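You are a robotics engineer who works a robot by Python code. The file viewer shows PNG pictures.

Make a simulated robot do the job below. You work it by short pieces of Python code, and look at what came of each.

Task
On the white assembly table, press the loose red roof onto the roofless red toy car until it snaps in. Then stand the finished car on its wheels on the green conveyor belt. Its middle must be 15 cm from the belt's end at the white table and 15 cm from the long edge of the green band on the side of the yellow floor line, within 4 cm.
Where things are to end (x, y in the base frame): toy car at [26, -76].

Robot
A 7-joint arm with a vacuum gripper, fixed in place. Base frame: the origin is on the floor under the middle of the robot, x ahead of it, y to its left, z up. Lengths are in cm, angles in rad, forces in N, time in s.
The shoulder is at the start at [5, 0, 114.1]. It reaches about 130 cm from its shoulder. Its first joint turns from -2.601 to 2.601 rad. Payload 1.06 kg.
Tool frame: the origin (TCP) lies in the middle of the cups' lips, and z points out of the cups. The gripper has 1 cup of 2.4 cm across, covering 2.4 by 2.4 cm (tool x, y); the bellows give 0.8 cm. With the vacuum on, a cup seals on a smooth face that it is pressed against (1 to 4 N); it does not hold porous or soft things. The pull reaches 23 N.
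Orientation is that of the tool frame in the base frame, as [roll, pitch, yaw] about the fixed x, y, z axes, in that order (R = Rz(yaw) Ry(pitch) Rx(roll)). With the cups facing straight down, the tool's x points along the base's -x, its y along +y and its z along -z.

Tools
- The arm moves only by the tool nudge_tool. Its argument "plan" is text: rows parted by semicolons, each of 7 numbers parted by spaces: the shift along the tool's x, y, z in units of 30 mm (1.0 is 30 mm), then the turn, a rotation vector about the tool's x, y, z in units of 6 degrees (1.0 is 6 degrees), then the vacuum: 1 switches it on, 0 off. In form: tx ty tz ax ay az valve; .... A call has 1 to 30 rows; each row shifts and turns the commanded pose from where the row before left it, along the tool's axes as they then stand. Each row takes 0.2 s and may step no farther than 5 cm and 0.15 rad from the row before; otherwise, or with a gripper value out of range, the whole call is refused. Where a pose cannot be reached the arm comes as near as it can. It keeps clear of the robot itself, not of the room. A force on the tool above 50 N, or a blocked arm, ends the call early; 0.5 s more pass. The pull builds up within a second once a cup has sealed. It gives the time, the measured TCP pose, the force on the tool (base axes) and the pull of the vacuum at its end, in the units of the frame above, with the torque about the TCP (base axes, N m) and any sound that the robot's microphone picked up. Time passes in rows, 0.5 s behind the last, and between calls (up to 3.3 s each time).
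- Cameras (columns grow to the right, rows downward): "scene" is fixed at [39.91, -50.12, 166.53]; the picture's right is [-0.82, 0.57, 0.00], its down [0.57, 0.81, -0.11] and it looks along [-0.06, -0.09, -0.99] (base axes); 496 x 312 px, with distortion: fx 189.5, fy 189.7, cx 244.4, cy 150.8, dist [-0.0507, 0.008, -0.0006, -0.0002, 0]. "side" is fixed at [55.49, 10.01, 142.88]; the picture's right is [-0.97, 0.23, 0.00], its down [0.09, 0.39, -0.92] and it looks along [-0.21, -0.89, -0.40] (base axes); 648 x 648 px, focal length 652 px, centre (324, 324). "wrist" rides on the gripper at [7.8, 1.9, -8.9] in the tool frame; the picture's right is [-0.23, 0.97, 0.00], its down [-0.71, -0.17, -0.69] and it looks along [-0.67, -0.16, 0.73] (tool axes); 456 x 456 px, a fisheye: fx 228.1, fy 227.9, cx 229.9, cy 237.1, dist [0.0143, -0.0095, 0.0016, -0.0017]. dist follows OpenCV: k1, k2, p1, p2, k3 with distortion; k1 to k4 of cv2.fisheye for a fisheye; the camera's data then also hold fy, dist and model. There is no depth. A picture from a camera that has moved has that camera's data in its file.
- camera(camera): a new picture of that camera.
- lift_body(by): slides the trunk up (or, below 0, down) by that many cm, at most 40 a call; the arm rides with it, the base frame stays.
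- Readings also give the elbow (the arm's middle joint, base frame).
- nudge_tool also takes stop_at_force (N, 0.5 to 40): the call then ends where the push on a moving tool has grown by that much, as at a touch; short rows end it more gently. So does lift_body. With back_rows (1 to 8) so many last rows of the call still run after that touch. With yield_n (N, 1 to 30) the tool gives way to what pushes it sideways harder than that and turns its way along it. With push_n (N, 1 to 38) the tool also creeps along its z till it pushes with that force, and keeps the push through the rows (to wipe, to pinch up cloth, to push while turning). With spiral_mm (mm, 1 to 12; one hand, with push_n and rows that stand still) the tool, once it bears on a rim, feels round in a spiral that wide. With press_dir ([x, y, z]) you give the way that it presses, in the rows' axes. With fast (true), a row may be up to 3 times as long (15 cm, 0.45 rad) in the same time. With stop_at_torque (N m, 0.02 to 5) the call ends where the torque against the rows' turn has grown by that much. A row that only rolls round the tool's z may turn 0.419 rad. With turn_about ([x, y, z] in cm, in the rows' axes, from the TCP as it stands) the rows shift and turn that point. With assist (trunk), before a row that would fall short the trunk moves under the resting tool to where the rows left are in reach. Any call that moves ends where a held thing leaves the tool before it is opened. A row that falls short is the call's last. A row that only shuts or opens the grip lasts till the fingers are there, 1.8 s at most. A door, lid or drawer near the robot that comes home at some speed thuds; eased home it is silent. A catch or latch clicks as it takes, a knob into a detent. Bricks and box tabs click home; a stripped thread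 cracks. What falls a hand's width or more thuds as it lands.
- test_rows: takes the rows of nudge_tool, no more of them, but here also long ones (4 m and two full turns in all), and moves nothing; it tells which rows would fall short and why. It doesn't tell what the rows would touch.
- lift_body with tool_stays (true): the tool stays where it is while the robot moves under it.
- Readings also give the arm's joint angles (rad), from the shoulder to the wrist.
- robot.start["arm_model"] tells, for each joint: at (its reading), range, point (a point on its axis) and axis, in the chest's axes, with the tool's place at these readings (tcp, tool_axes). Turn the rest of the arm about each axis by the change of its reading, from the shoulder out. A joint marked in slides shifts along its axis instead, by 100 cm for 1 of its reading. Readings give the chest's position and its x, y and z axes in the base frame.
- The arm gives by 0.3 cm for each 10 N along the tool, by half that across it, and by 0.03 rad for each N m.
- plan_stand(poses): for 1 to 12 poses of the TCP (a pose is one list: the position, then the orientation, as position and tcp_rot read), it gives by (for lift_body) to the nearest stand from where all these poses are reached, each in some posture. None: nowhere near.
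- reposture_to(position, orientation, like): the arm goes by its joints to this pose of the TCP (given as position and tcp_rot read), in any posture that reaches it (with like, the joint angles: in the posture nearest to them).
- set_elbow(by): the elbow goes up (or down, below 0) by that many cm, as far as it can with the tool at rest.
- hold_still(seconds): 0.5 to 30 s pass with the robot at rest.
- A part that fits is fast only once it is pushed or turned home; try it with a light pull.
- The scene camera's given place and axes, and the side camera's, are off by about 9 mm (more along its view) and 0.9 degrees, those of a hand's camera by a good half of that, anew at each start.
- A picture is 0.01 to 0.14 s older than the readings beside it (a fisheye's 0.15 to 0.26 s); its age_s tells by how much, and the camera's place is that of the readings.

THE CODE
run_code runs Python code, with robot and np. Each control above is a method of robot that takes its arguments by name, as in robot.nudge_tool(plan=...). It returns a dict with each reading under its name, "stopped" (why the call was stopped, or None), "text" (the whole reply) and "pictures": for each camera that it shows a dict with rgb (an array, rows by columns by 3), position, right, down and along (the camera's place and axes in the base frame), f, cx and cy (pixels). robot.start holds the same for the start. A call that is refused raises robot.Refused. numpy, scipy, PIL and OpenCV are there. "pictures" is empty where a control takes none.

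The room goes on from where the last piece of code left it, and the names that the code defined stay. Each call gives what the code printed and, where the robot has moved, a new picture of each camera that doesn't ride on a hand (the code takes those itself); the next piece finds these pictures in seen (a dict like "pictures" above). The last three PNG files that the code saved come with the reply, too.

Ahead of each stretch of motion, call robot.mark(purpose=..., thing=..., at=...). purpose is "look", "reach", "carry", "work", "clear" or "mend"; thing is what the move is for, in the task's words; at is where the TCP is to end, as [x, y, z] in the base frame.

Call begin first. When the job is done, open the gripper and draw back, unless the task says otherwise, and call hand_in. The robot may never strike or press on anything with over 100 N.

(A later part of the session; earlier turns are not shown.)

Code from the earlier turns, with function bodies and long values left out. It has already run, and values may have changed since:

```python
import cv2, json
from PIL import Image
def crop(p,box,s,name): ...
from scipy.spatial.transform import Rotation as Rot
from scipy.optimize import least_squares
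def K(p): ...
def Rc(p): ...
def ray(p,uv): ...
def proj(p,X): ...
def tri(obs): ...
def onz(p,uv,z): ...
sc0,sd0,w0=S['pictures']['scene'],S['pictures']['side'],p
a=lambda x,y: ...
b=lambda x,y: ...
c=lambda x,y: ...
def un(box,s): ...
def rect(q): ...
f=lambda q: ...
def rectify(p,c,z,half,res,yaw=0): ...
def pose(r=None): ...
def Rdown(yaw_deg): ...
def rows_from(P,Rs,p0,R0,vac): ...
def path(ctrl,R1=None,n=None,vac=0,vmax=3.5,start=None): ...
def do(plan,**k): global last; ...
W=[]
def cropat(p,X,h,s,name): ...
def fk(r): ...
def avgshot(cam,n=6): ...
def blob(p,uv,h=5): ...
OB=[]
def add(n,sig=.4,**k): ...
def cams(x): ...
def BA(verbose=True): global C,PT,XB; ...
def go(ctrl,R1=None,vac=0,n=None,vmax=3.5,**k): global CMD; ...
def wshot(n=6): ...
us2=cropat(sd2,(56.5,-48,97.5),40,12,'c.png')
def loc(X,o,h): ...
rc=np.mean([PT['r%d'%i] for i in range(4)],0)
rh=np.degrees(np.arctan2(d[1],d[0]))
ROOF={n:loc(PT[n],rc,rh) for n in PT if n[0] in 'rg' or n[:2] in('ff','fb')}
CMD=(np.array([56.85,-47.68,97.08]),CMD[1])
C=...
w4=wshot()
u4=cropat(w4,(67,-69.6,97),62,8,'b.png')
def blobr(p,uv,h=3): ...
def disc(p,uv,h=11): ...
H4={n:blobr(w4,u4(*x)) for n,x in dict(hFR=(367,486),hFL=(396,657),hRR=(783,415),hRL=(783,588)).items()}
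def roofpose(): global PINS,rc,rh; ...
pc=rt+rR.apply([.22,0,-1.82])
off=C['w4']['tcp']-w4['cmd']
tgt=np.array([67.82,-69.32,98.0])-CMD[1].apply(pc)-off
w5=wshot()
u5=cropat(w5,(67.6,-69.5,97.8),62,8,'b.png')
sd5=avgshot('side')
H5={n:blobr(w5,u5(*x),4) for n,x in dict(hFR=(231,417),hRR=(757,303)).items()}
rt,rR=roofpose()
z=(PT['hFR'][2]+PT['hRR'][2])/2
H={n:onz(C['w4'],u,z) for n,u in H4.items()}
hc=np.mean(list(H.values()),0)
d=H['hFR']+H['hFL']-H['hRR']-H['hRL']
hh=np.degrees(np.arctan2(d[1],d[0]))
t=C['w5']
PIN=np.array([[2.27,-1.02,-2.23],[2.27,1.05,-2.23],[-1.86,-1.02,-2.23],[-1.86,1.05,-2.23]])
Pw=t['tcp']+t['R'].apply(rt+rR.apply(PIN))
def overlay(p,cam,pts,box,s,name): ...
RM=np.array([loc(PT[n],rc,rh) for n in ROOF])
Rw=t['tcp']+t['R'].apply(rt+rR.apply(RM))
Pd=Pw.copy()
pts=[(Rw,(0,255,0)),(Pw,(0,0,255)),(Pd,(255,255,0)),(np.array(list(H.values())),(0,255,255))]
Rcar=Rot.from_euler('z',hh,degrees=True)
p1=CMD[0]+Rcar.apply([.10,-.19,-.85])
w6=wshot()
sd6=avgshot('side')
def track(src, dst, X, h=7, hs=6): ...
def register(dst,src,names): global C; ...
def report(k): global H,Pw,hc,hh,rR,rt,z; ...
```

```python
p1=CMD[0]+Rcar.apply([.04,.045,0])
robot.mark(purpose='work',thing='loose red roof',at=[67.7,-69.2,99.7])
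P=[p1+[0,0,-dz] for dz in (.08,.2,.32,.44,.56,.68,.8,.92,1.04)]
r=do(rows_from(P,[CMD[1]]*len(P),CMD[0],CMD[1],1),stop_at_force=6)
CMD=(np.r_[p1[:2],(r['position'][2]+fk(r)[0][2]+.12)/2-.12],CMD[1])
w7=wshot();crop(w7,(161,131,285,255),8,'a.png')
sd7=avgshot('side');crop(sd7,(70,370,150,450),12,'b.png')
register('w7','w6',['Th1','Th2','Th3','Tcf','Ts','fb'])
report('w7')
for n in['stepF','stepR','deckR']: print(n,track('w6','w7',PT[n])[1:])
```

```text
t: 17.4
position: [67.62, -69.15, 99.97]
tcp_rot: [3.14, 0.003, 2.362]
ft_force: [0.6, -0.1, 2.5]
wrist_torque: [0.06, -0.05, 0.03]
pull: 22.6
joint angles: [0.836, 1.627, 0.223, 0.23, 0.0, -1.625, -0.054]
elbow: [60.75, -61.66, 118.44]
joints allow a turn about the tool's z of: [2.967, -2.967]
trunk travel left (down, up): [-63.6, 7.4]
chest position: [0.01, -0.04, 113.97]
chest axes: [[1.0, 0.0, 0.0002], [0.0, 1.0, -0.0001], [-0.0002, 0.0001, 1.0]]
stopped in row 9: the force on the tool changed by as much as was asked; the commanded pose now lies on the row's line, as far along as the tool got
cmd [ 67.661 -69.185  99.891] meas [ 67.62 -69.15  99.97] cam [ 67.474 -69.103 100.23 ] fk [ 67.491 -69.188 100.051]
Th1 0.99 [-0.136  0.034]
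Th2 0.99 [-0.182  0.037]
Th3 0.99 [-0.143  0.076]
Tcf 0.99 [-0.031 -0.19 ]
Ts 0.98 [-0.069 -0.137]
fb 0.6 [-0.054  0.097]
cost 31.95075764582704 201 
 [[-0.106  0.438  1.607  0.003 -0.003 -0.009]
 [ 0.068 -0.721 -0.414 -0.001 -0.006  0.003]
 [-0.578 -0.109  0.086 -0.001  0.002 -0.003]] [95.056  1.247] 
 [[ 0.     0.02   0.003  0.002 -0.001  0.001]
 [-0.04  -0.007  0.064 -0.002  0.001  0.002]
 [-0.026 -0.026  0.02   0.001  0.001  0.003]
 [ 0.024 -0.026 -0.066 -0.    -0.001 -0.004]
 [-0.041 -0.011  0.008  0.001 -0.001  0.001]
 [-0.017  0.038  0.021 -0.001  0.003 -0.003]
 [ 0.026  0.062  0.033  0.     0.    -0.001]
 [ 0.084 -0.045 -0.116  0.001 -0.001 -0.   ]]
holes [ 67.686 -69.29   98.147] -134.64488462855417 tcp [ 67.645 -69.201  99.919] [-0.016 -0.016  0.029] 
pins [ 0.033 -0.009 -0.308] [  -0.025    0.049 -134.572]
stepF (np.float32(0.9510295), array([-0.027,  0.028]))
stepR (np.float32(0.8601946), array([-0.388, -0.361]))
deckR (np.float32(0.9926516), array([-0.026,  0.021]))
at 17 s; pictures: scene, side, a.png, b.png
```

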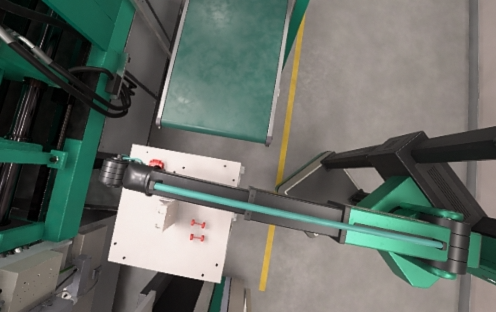

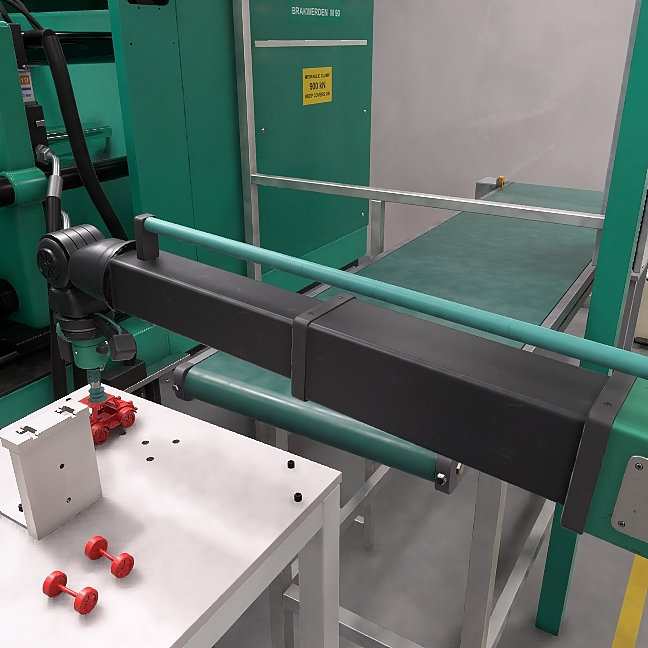

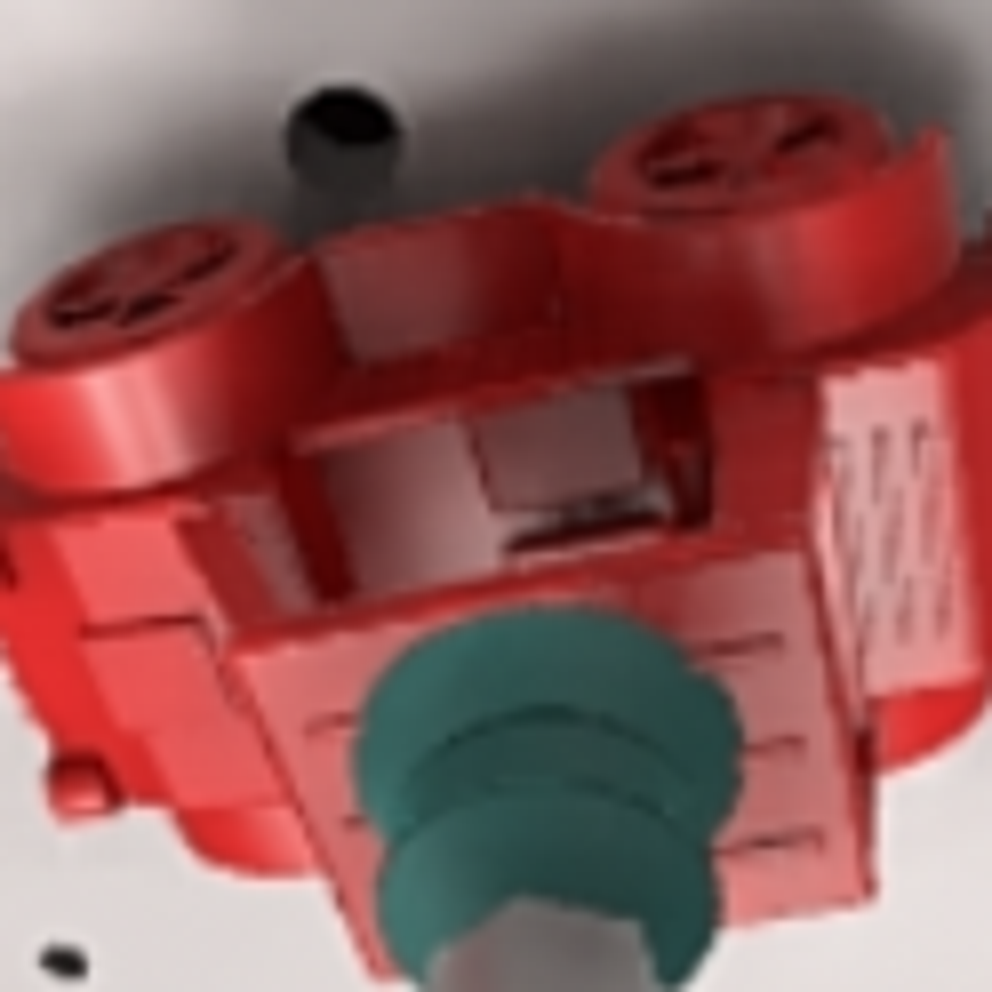

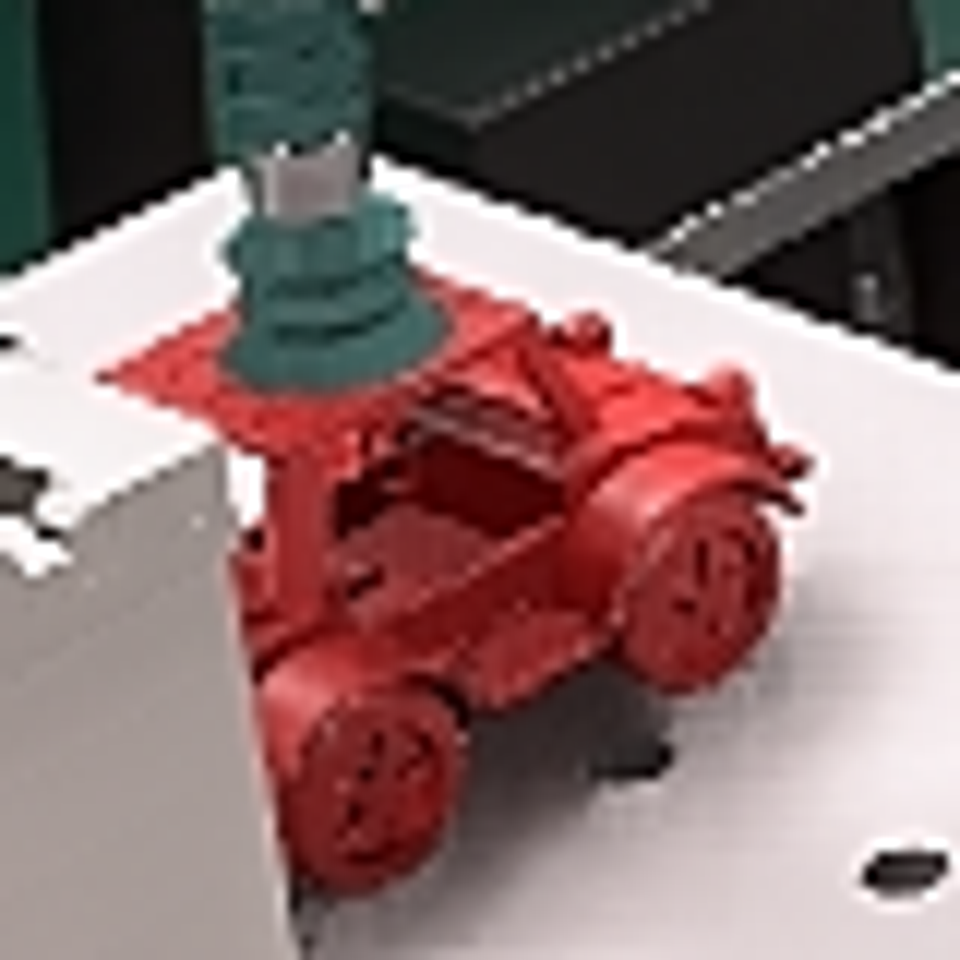

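```python
robot.mark(purpose='work',thing='loose red roof',at=[67.65,-69.2,99.6])
r=do('; '.join(['0 0 0 0 0 0 1']*8),push_n=20)
CMD=(np.r_[p1[:2],(r['position'][2]+fk(r)[0][2]+.12)/2-.05],CMD[1])
w8=wshot();crop(w8,(161,131,285,255),8,'a.png')
sd8=avgshot('side');crop(sd8,(70,370,150,450),12,'b.png')
```

```text
t: 19.2
position: [67.67, -69.13, 99.53]
tcp_rot: [3.136, 0.007, 2.362]
ft_force: [-0.3, -0.9, 17.1]
mean force: [0.26, -1.03, 14.77]
wrist_torque: [0.12, -0.12, 0.01]
pull: 23.3
joint angles: [0.836, 1.618, 0.223, 0.23, 0.005, -1.616, -0.054]
elbow: [60.62, -61.85, 118.28]
joints allow a turn about the tool's z of: [2.967, -2.967]
trunk travel left (down, up): [-63.6, 7.4]
chest position: [-0.02, 0.14, 114.02]
chest axes: [[1.0, 0.0, 0.0012], [0.0, 1.0, -0.0011], [-0.0012, 0.0011, 1.0]]
cmd [ 67.661 -69.185  99.415] meas [ 67.67 -69.13  99.53] cam [ 67.604 -69.093  99.56 ] fk [ 67.576 -68.99   99.399]
at 19 s; pictures: scene, side, a.png, b.png
```

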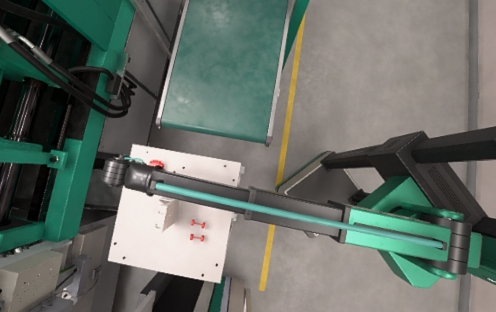

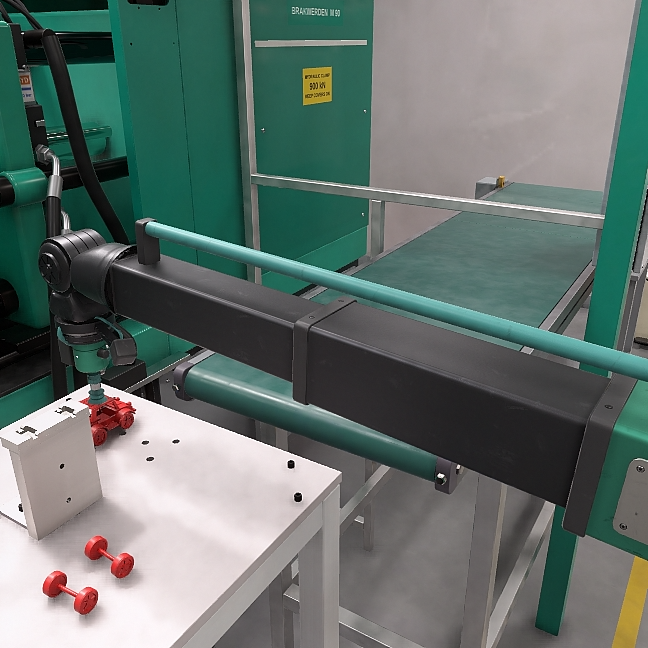

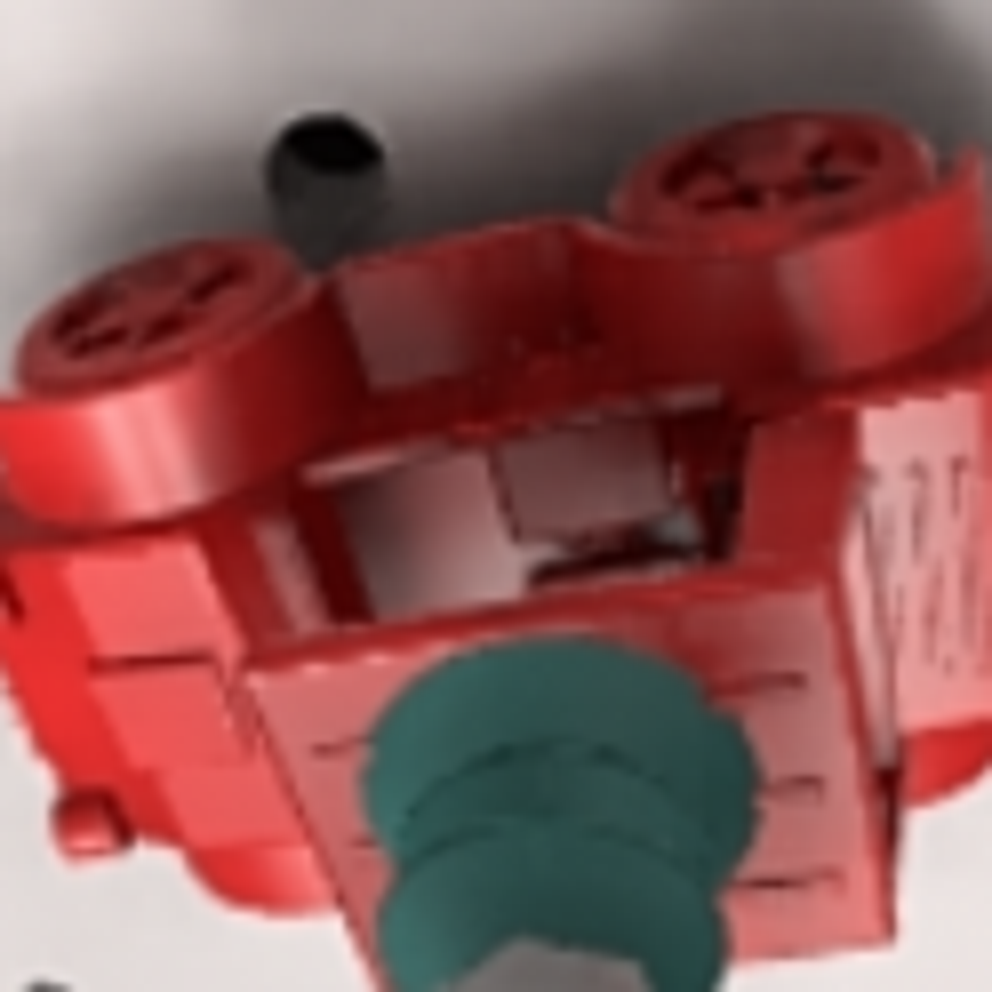

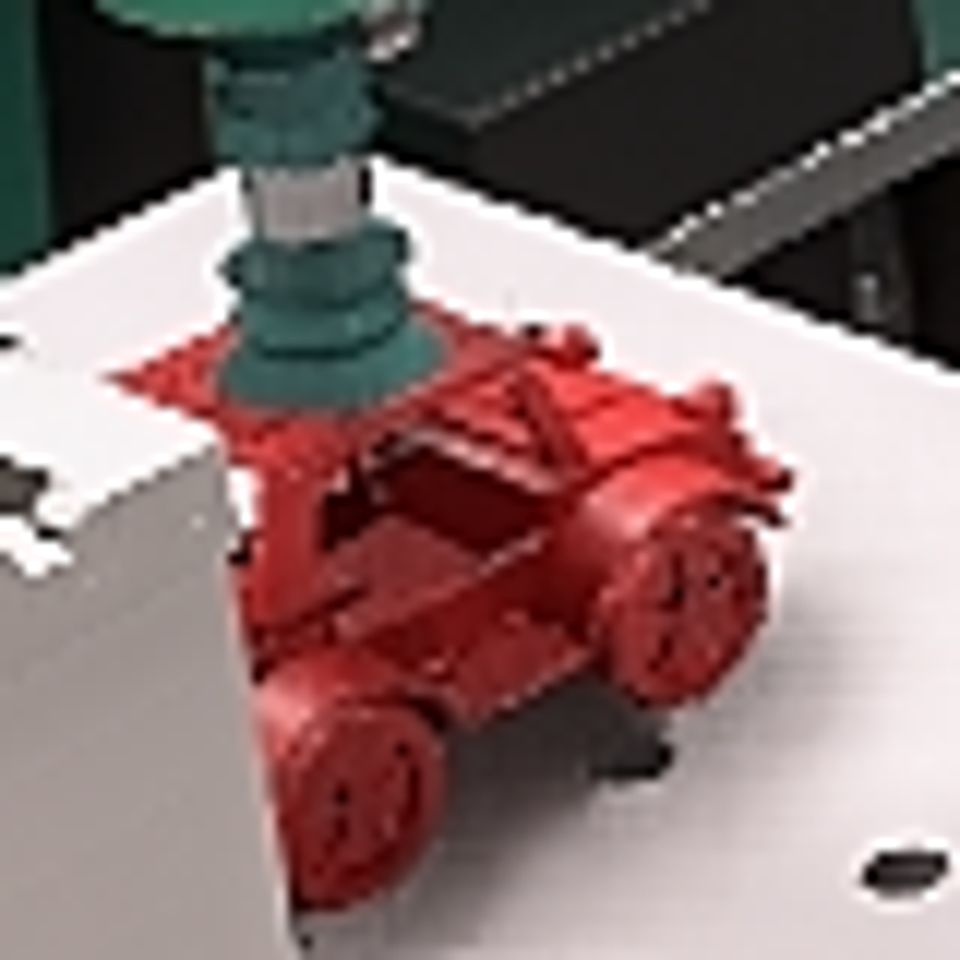

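```python
def cropg(p,box,s,name,g=.7):
    im=np.asarray(p['rgb']).astype(np.float32)[box[1]:box[3],box[0]:box[2]]
    im=cv2.resize(im,None,fx=s,fy=s,interpolation=cv2.INTER_CUBIC);im=255*(np.clip(im,0,255)/255)**g
    Image.fromarray(im.astype(np.uint8)).save(name);return un(box,s)
u8=cropg(w8,(170,160,290,270),9,'a.png');cropg(w7,(170,160,290,270),9,'b.png')
crop(w8,(0,0,456,456),2,'c.png')
register('w8','w7',['Th1','Th2','Th3','Tcf','Ts']);report('w8')
```

```text
Th1 0.99 [-0.083 -0.014]
Th2 0.99 [-0.132 -0.012]
Th3 0.99 [-0.088  0.017]
Tcf 0.98 [-0.031 -0.112]
Ts 0.99 [-0.036 -0.1  ]
cost 33.32640592721189 211 
 [[-0.107  0.441  1.596  0.003 -0.003 -0.009]
 [ 0.076 -0.735 -0.452 -0.001 -0.006  0.003]
 [-0.579 -0.107  0.094 -0.001  0.002 -0.002]] [95.074  1.247] 
 [[-0.001  0.023  0.002  0.002 -0.001  0.001]
 [-0.042 -0.007  0.069 -0.002  0.001  0.002]
 [-0.029 -0.031  0.027  0.001  0.001  0.003]
 [ 0.021 -0.033 -0.058 -0.    -0.001 -0.004]
 [-0.051 -0.006  0.019  0.002 -0.001  0.001]
 [-0.028  0.042  0.036 -0.001  0.003 -0.002]
 [ 0.014  0.065  0.05   0.     0.001 -0.   ]
 [ 0.072 -0.042 -0.097  0.001 -0.001 -0.   ]
 [ 0.05  -0.003 -0.072 -0.    -0.001 -0.   ]]
holes [ 67.675 -69.29   98.16 ] -134.65112814235383 tcp [ 67.677 -69.103  99.404] [ 0.016  0.082 -0.01 ] 
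pins [-0.066 -0.044 -0.836] [   0.028    0.026 -134.576]
at 19 s; pictures: a.png, b.png, c.png
```

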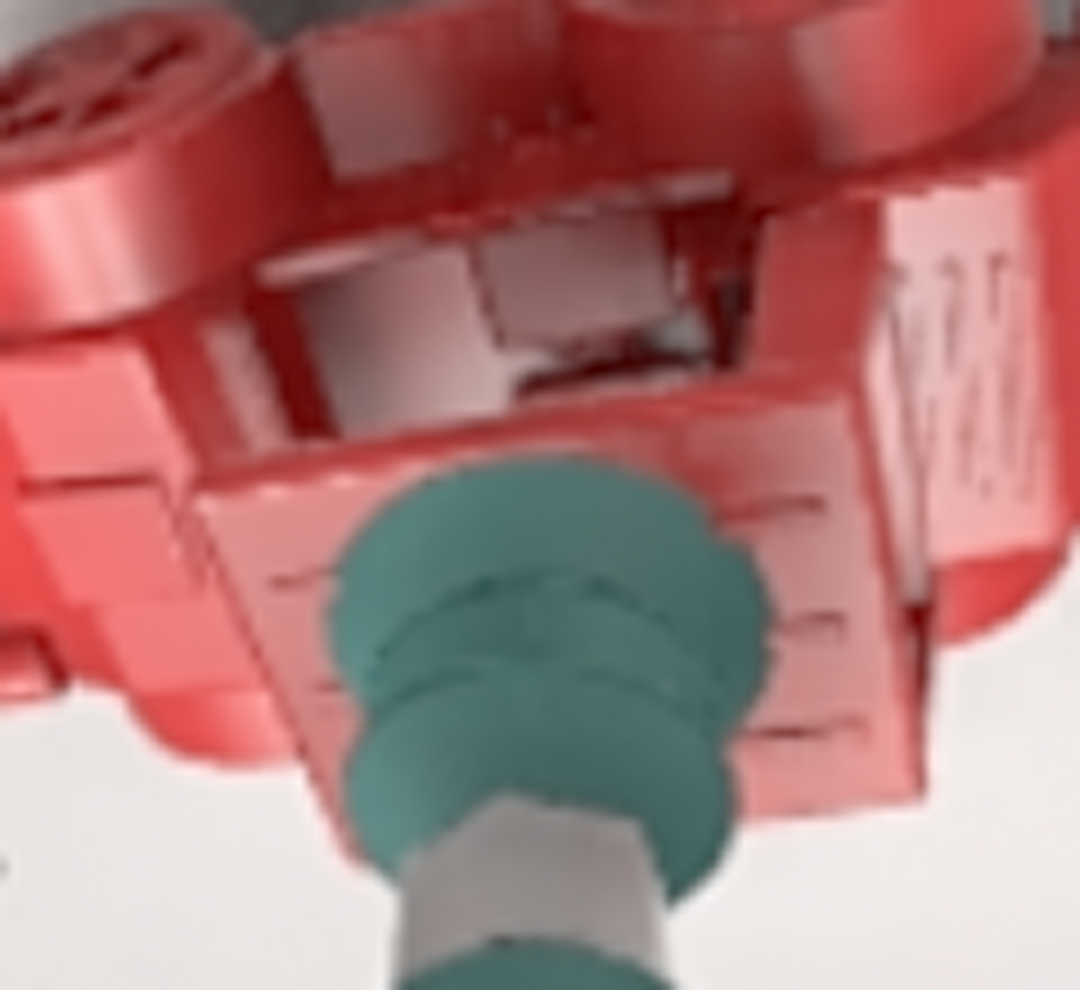

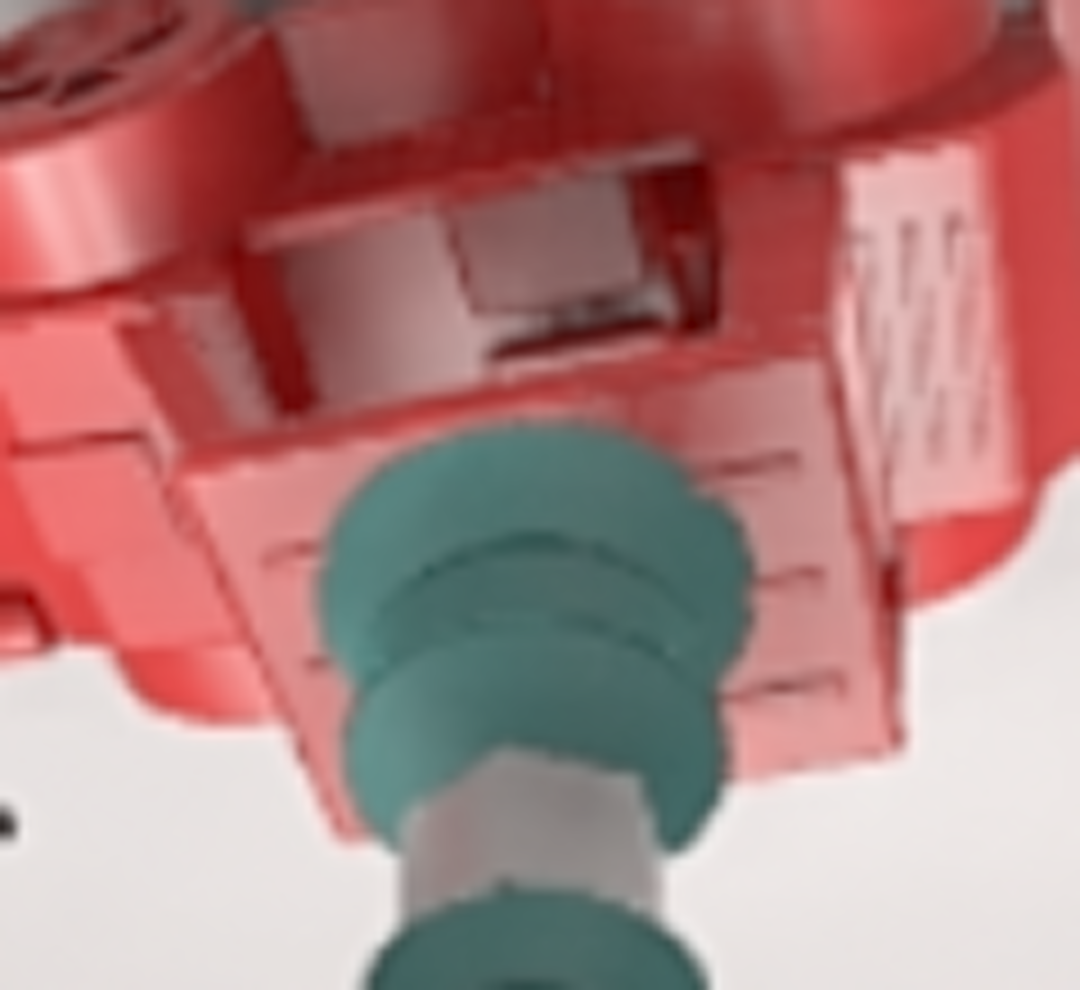

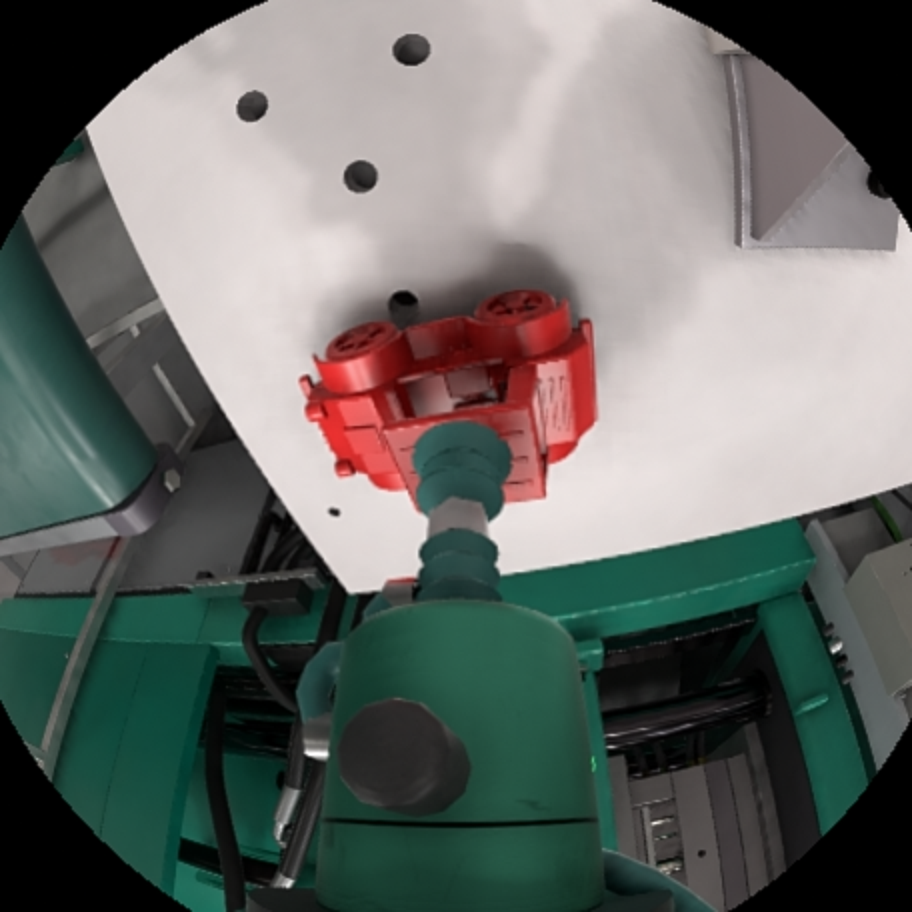

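```python
rt,rR=roofpose();RMD={n:loc(PT[n],rc,rh) for n in ROOF}
def fitroof(cam,obs,extra=[]):
    def f(q):
        R=Rot.from_euler('xyz',q[3:],degrees=True)
        return np.concatenate([proj(cam,q[:3]+R.apply(RMD[n]))-uv for n,uv in obs.items()]+[[q[3]/2]])
    s=least_squares(f,[67.8,-69.1,100,0,0,-134.6]);q=s.x;R=Rot.from_euler('xyz',q[3:],degrees=True)
    print('\npose',q,'rms',np.sqrt(np.mean(s.fun**2)),'\npins',loc(q[:3]+R.apply(PIN),hc,hh));return q
o8=dict(r1=(193,492),r2=(853,393),r3=(925,797),r0=(350,863),g1f=(270,585),g1r=(826,502),g2r=(848,622),g3r=(866,724),ffR=(132,337),rfR=(762,215),rbR=(882,198))
o7=dict(r1=(178,472),r2=(826,350),r3=(904,748),r0=(340,840),g1f=(262,558),g1r=(802,459),g2r=(826,574),g3r=(846,679),ffR=(112,322),rfR=(722,180),rbR=(840,162))
q7=fitroof(C['w7'],{n:u8(*x) for n,x in o7.items()});q8=fitroof(C['w8'],{n:u8(*x) for n,x in o8.items()})
for nm,a7,a8 in(('deckR',(978,143),(1026,178)),('deckL',(1022,495),(1062,538)),('sill',(697,143),(731,173)),('sillF',(244,238),(258,272)),('hood',(10,450),(20,488))):
    print(nm,loc(onz(C['w7'],u8(*a7),z),hc,hh),loc(onz(C['w8'],u8(*a8),z),hc,hh))
```

```text
roof [ 56.998 -47.658  97.278] -135.1684695195595
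fbR [ 2.055 -1.449 -1.787]; ffL [ 2.508  1.453 -1.828]; ffR [ 2.499 -1.397 -1.859]; g1f [ 1.478 -0.823  0.022]; g1r [-1.488 -0.81   0.021]; g2f [ 1.49   0.011 -0.051]; g2r [-1.491 -0.041  0.044]; g3f [1.495 0.774 0.017]; g3r [-1.487  0.803 -0.014]; r0 [ 1.751  1.503 -0.019]; r1 [ 1.714 -1.5    0.061]; r2 [-1.725 -1.431 -0.035]; r3 [-1.738  1.512 -0.045]; rbL [-2.031  1.298 -1.761]; rbR [-2.007 -1.472 -1.792]; rfR [-1.341 -1.441 -1.857]; pin [-1.877  1.022 -2.204]
pin [-1.89  -1.046 -2.204]
pin [ 2.253 -1.009 -2.204]

pose [  67.775  -69.15   100.125   -0.334    0.669 -134.322] rms 0.2777013797758106 
pins [[ 2.08  -1.047 -0.286]
 [ 2.068  1.023 -0.298]
 [-2.05  -1.071 -0.238]
 [-2.062  0.999 -0.25 ]]

pose [  67.896  -69.017   99.883    0.114    3.209 -134.852] rms 0.28419738739062617 
pins [[ 1.789 -1.057 -0.633]
 [ 1.796  1.013 -0.628]
 [-2.335 -1.043 -0.401]
 [-2.327  1.027 -0.397]]
deckR [-2.998 -1.382  0.   ] [-3.281 -1.441  0.   ]
deckL [-3.006  1.284  0.   ] [-3.273  1.223  0.   ]
sill [-1.39 -1.72  0.  ] [-1.658 -1.811  0.   ]
sillF [ 1.348 -1.733  0.   ] [ 1.082 -1.813  0.   ]
hood [ 3.347 -0.623  0.   ] [ 3.042 -0.703  0.   ]
at 19 s; pictures: none, as the robot has not moved
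```

```python
def shift(pa,pb,box,m=6,s=6):
    up=lambda p,b_:cv2.resize(np.asarray(p['rgb']).astype(np.float32)[b_[1]:b_[3],b_[0]:b_[2]],None,fx=s,fy=s,interpolation=cv2.INTER_CUBIC)
    A=up(pa,box);B=up(pb,(box[0]-m,box[1]-m,box[2]+m,box[3]+m));M=cv2.matchTemplate(B,A,cv2.TM_CCOEFF_NORMED);y,x=np.unravel_index(M.argmax(),M.shape)
    f=lambda l,c_,r_:.5*(l-r_)/(l-2*c_+r_)
    return np.array([(x+f(*M[y,x-1:x+2]))/s-m,(y+f(*M[y-1:y+2,x]))/s-m]),M.max()
Rcar=Rot.from_euler('z',hh,degrees=True)
for nm,box in(('nose',(126,397,141,414)),('fwheel',(121,410,139,430)),('rwheel',(94,428,112,447)),('hole',(138,438,152,447))):
    print(nm,shift(sd5,sd7,box),shift(sd7,sd8,box))
X=hc+Rcar.apply([4,-1,0])
for e in np.eye(3): print(proj(C['sd'],X+Rcar.apply(e))-proj(C['sd'],X))
crop(w7,(140,135,310,260),6,'a.png');crop(w8,(140,135,310,260),6,'b.png')
im=np.hstack([cv2.resize(np.asarray(p['rgb']).astype(np.uint8)[385:450,75:140],None,fx=10,fy=10,interpolation=cv2.INTER_LANCZOS4) for p in(sd7,sd8)]);Image.fromarray(im).save('c.png')
```

```text
nose (array([0.201, 0.086]), np.float32(0.98702806)) (array([-1.348,  1.129]), np.float32(0.98338443))
fwheel (array([0.078, 0.084]), np.float32(0.98069614)) (array([-1.218,  1.182]), np.float32(0.9611871))
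rwheel (array([0.091, 0.131]), np.float32(0.94931495)) (array([-0.06 ,  1.094]), np.float32(0.80134845))
hole (array([0.002, 0.   ]), np.float32(0.9995772)) (array([-0.002,  0.   ]), np.float32(0.99981403))
[ 5.564 -3.182]
[-5.219 -1.912]
[-0.936 -6.485]
at 19 s; pictures: a.png, b.png, c.png
```

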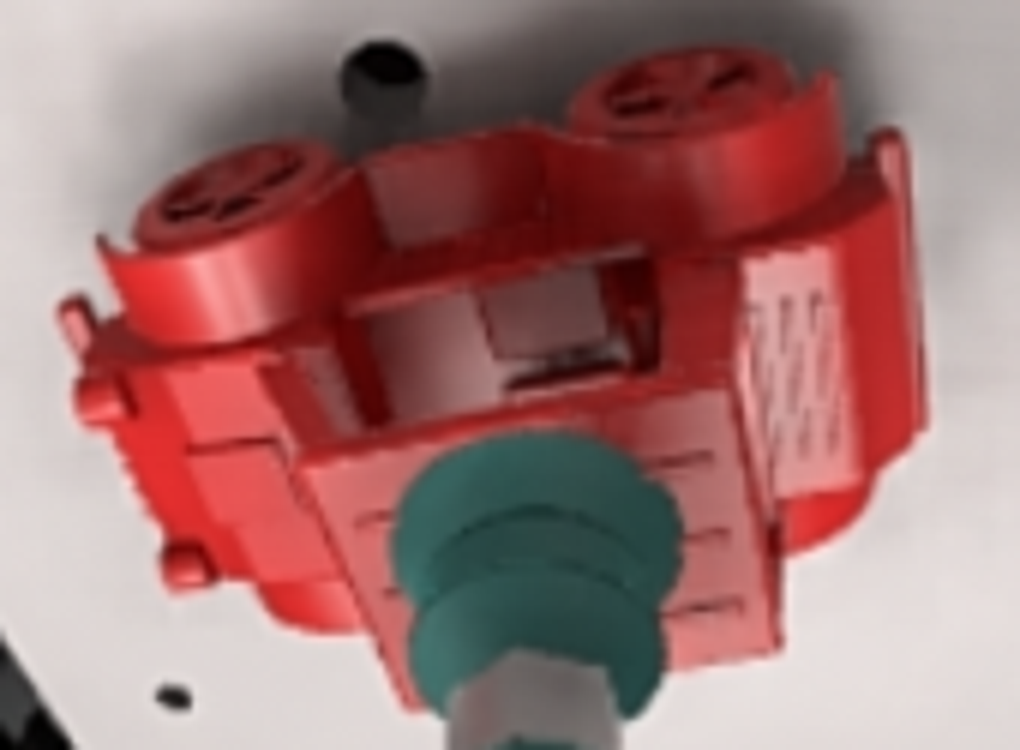

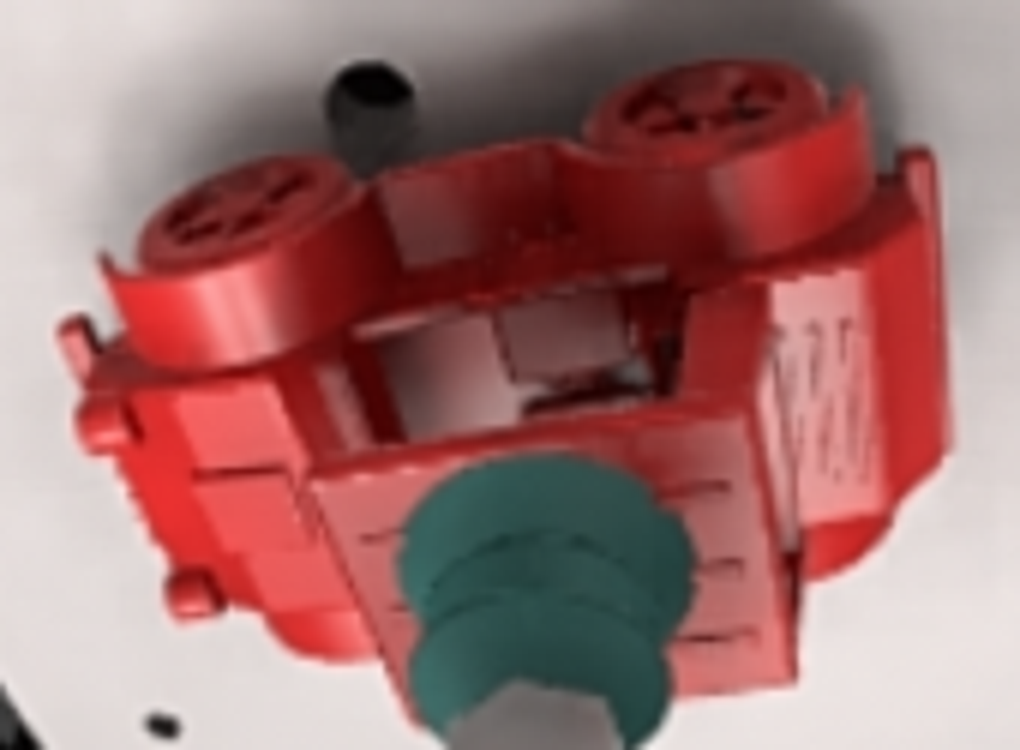

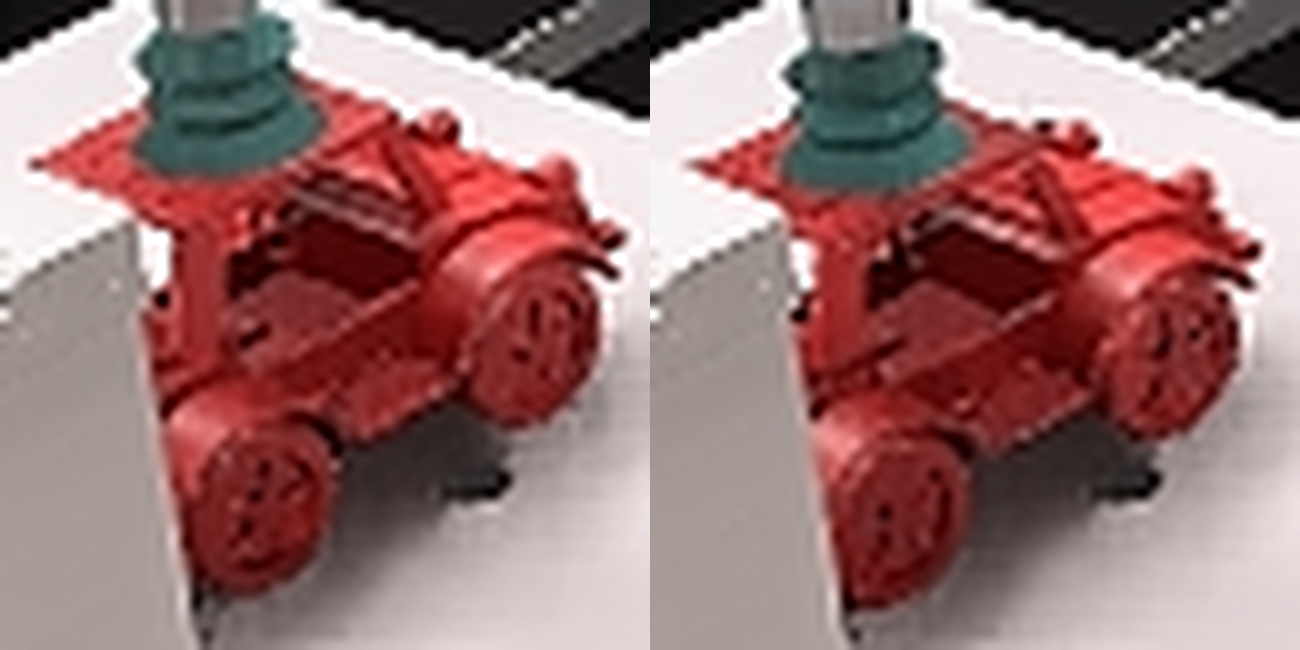

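```python
def rview(k,z_,dx=0):
    Hh={n:onz(C['w4'],u,z_) for n,u in H4.items()};h_=np.mean(list(Hh.values()),0)+Rcar.apply([dx,0,0])
    im=rectify(C[k],h_,z_,5,.008,np.radians(hh));im=(255*(im/255.)**.75).astype(np.uint8).copy();n=im.shape[0]
    for y in(-1.5,1.5): 
        for x in range(0,n,24): cv2.line(im,(x,int(n/2-y/.008)),(x+4,int(n/2-y/.008)),(0,255,255),1)
    for x in(-2.065,2.065):
        for y in(-1.04,1.04): cv2.drawMarker(im,(int(n/2+x/.008),int(n/2-y/.008)),(0,255,0),cv2.MARKER_CROSS,14,1)
    return im[n//2-290:n//2+290]
Image.fromarray(np.vstack([rview('w4',98.0),rview('w5',98.0)])).save('a.png')
Image.fromarray(np.vstack([rview('w7',98.0),rview('w8',98.0,-.28)])).save('b.png')
```

```text
at 19 s; pictures: a.png, b.png
```

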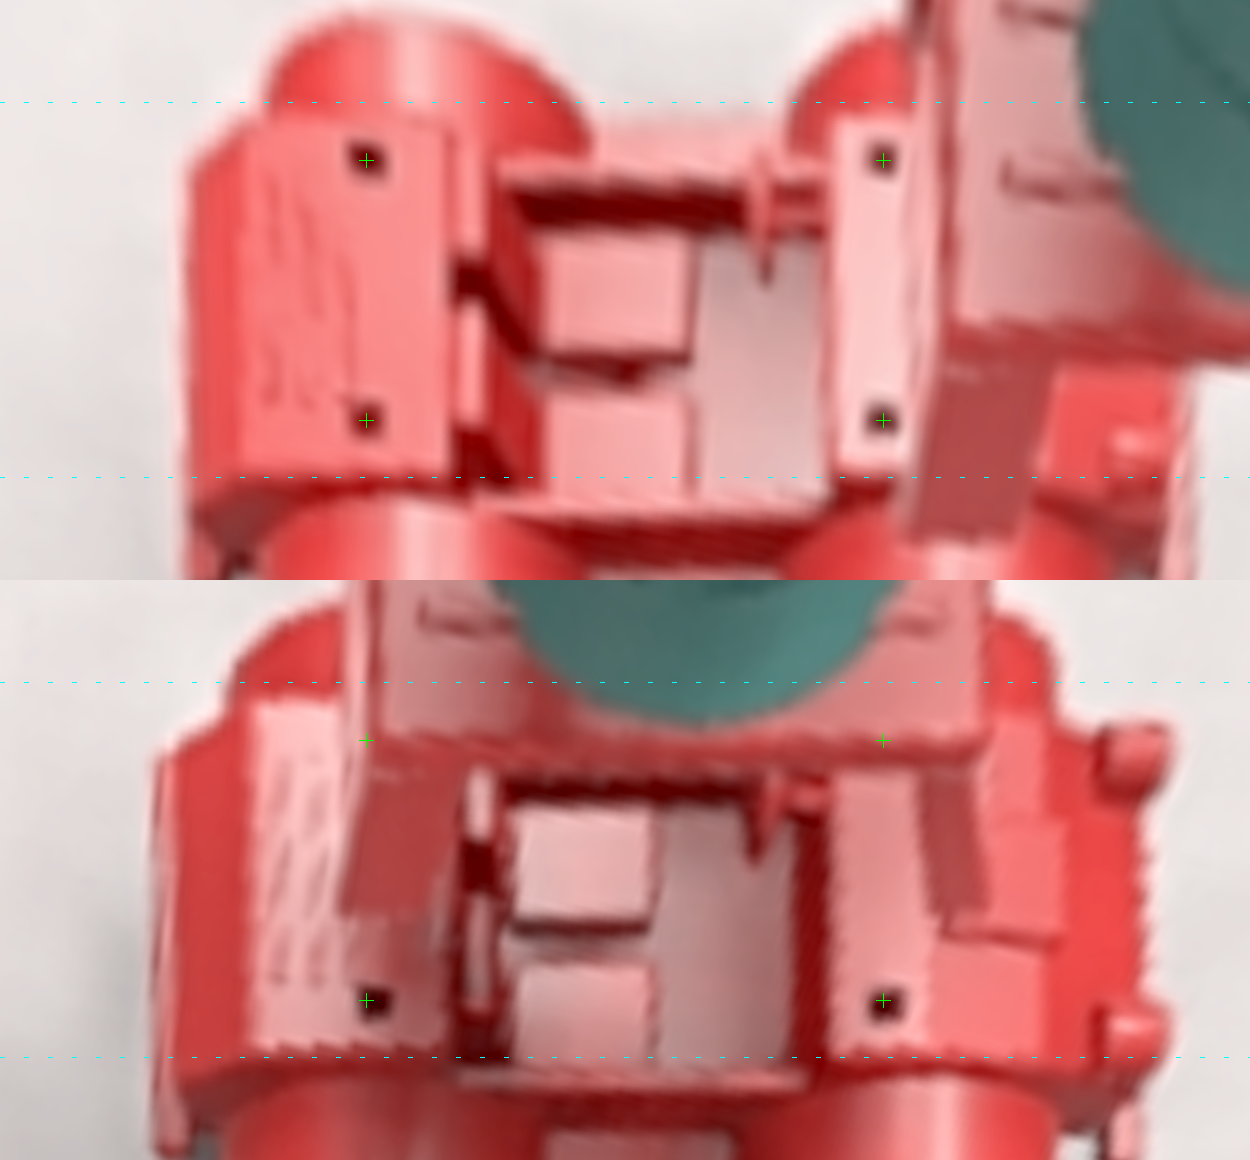

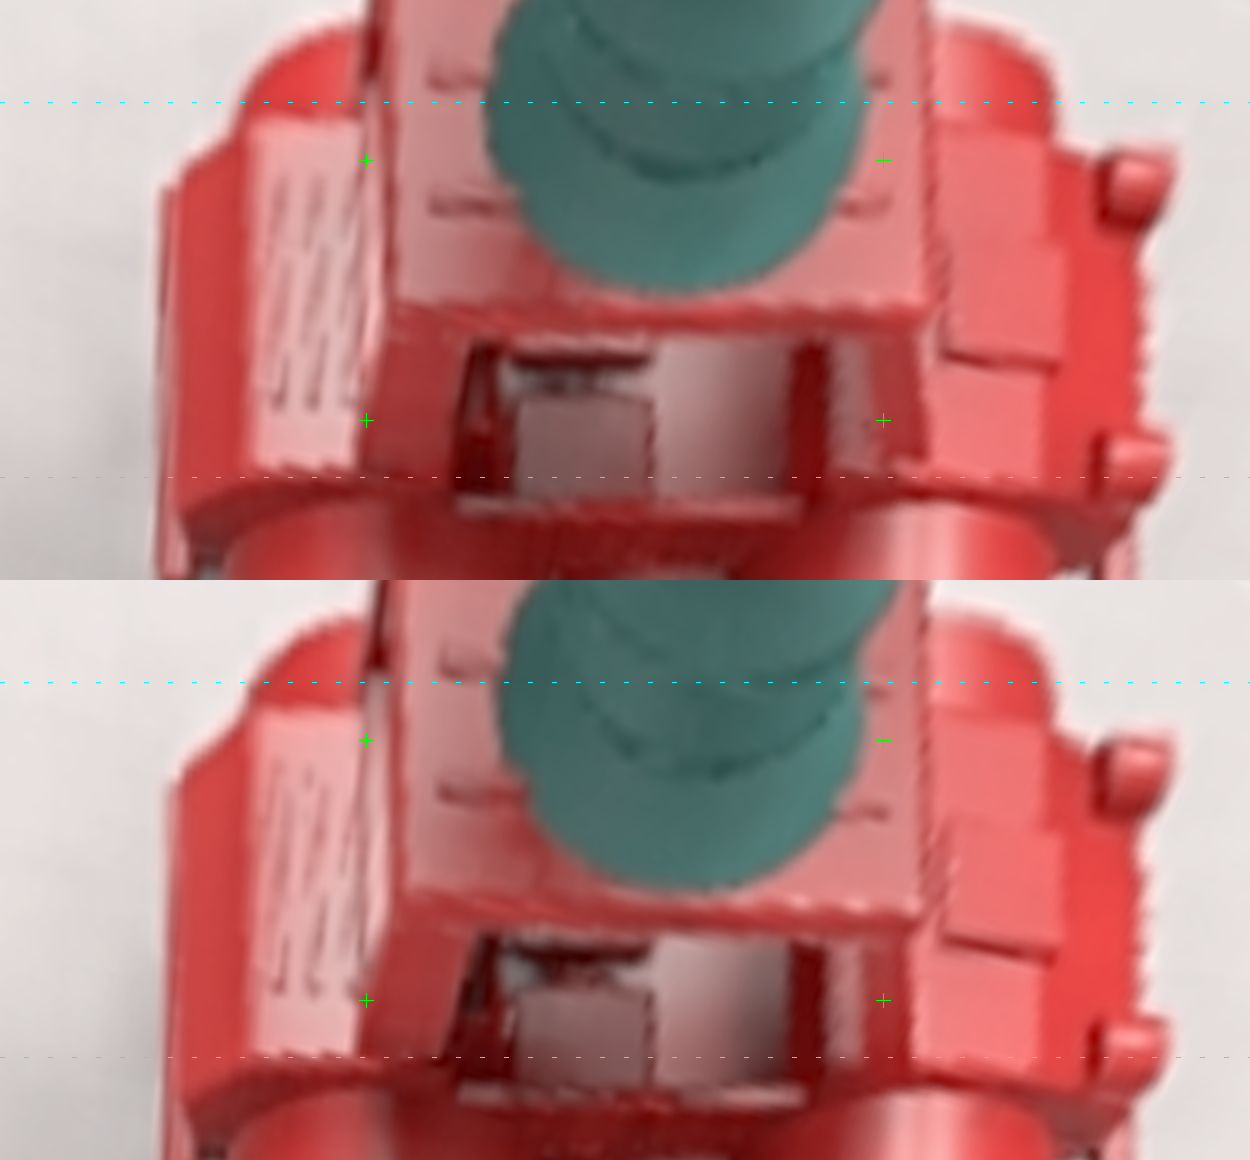

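```python
robot.mark(purpose='mend',thing='loose red roof',at=[67.8,-69.3,99.9])
p0=np.array([67.66,-69.185,98.9]);R0=CMD[1]
steps=[(0,0,.3,0),(0,.01,.65,0),(0,.03,.9,-.1),(0,.07,.95,-.25),(0,.11,.95,-.4),(0,.15,.92,-.5),(0,.17,.85,-.5),(0,.17,.75,-.5),(0,.17,.75,-.5),(0,.17,.75,-.5),(0,.17,.75,-.5)]
P=[p0+Rcar.apply(s[:3]) for s in steps];Rs=[Rdown(-44.65+s[3]) for s in steps]
r=do(rows_from(P,Rs,p0,R0,1));CMD=(P[-1],Rs[-1])
w9=wshot();w9['sig']=.12;cropg(w9,(170,160,290,270),9,'a.png')
sd9=avgshot('side');crop(sd9,(70,370,150,450),12,'b.png')
register('w9','w8',['Th1','Th2','Th3','Tcf','Ts']);report('w9')
print(shift(sd7,sd9,(126,397,141,414)))
```

```text
t: 21.5
position: [67.72, -69.19, 99.37]
tcp_rot: [-3.14, -0.003, 2.354]
ft_force: [-0.4, 0.4, 2.3]
mean force: [-0.3, 0.23, 3.11]
wrist_torque: [-0.03, 0.05, 0.0]
pull: 23.4
joint angles: [0.834, 1.62, 0.223, 0.232, -0.002, -1.62, -0.045]
elbow: [61.09, -61.73, 118.05]
joints allow a turn about the tool's z of: [2.967, -2.967]
trunk travel left (down, up): [-63.6, 7.4]
chest position: [0.06, -0.04, 114.15]
chest axes: [[1.0, 0.0, 0.0003], [0.0, 1.0, -0.0002], [-0.0003, 0.0002, 1.0]]
heard: snap
cmd [ 67.781 -69.304  99.65 ] meas [ 67.72 -69.19  99.37] cam [ 67.704 -69.22   99.5  ] fk [ 67.783 -69.235  99.602]
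Th1 0.99 [ 0.016 -0.024]
Th2 0.99 [-0.029 -0.019]
Th3 1.0 [0.004 0.028]
Tcf 0.99 [ 0.15  -0.331]
Ts 0.99 [ 0.083 -0.204]
cost 34.48633837974262 221 
 [[-0.114  0.456  1.607  0.003 -0.003 -0.009]
 [ 0.067 -0.727 -0.463 -0.002 -0.006  0.003]
 [-0.578 -0.107  0.095 -0.001  0.002 -0.002]] [95.081  1.247] 
 [[-0.001  0.022  0.002  0.002 -0.001  0.001]
 [-0.042 -0.007  0.071 -0.002  0.001  0.002]
 [-0.028 -0.032  0.03   0.     0.001  0.003]
 [ 0.022 -0.033 -0.055 -0.001 -0.001 -0.004]
 [-0.05  -0.007  0.026  0.002 -0.001  0.001]
 [-0.026  0.044  0.046 -0.001  0.003 -0.002]
 [ 0.016  0.067  0.061  0.     0.001 -0.   ]
 [ 0.075 -0.04  -0.085  0.    -0.001 -0.   ]
 [ 0.052 -0.002 -0.06  -0.001 -0.002 -0.   ]
 [-0.036 -0.013 -0.162  0.001  0.    -0.   ]]
holes [ 67.678 -69.29   98.166] -134.6510973293728 tcp [ 67.711 -69.251  99.369] [-0.07   0.054 -0.281] 
pins [ 0.018  0.075 -0.877] [  -0.1      0.025 -135.135]
(array([-0.979,  1.101]), np.float32(0.978598))
at 22 s; pictures: scene, side, a.png, b.png
```

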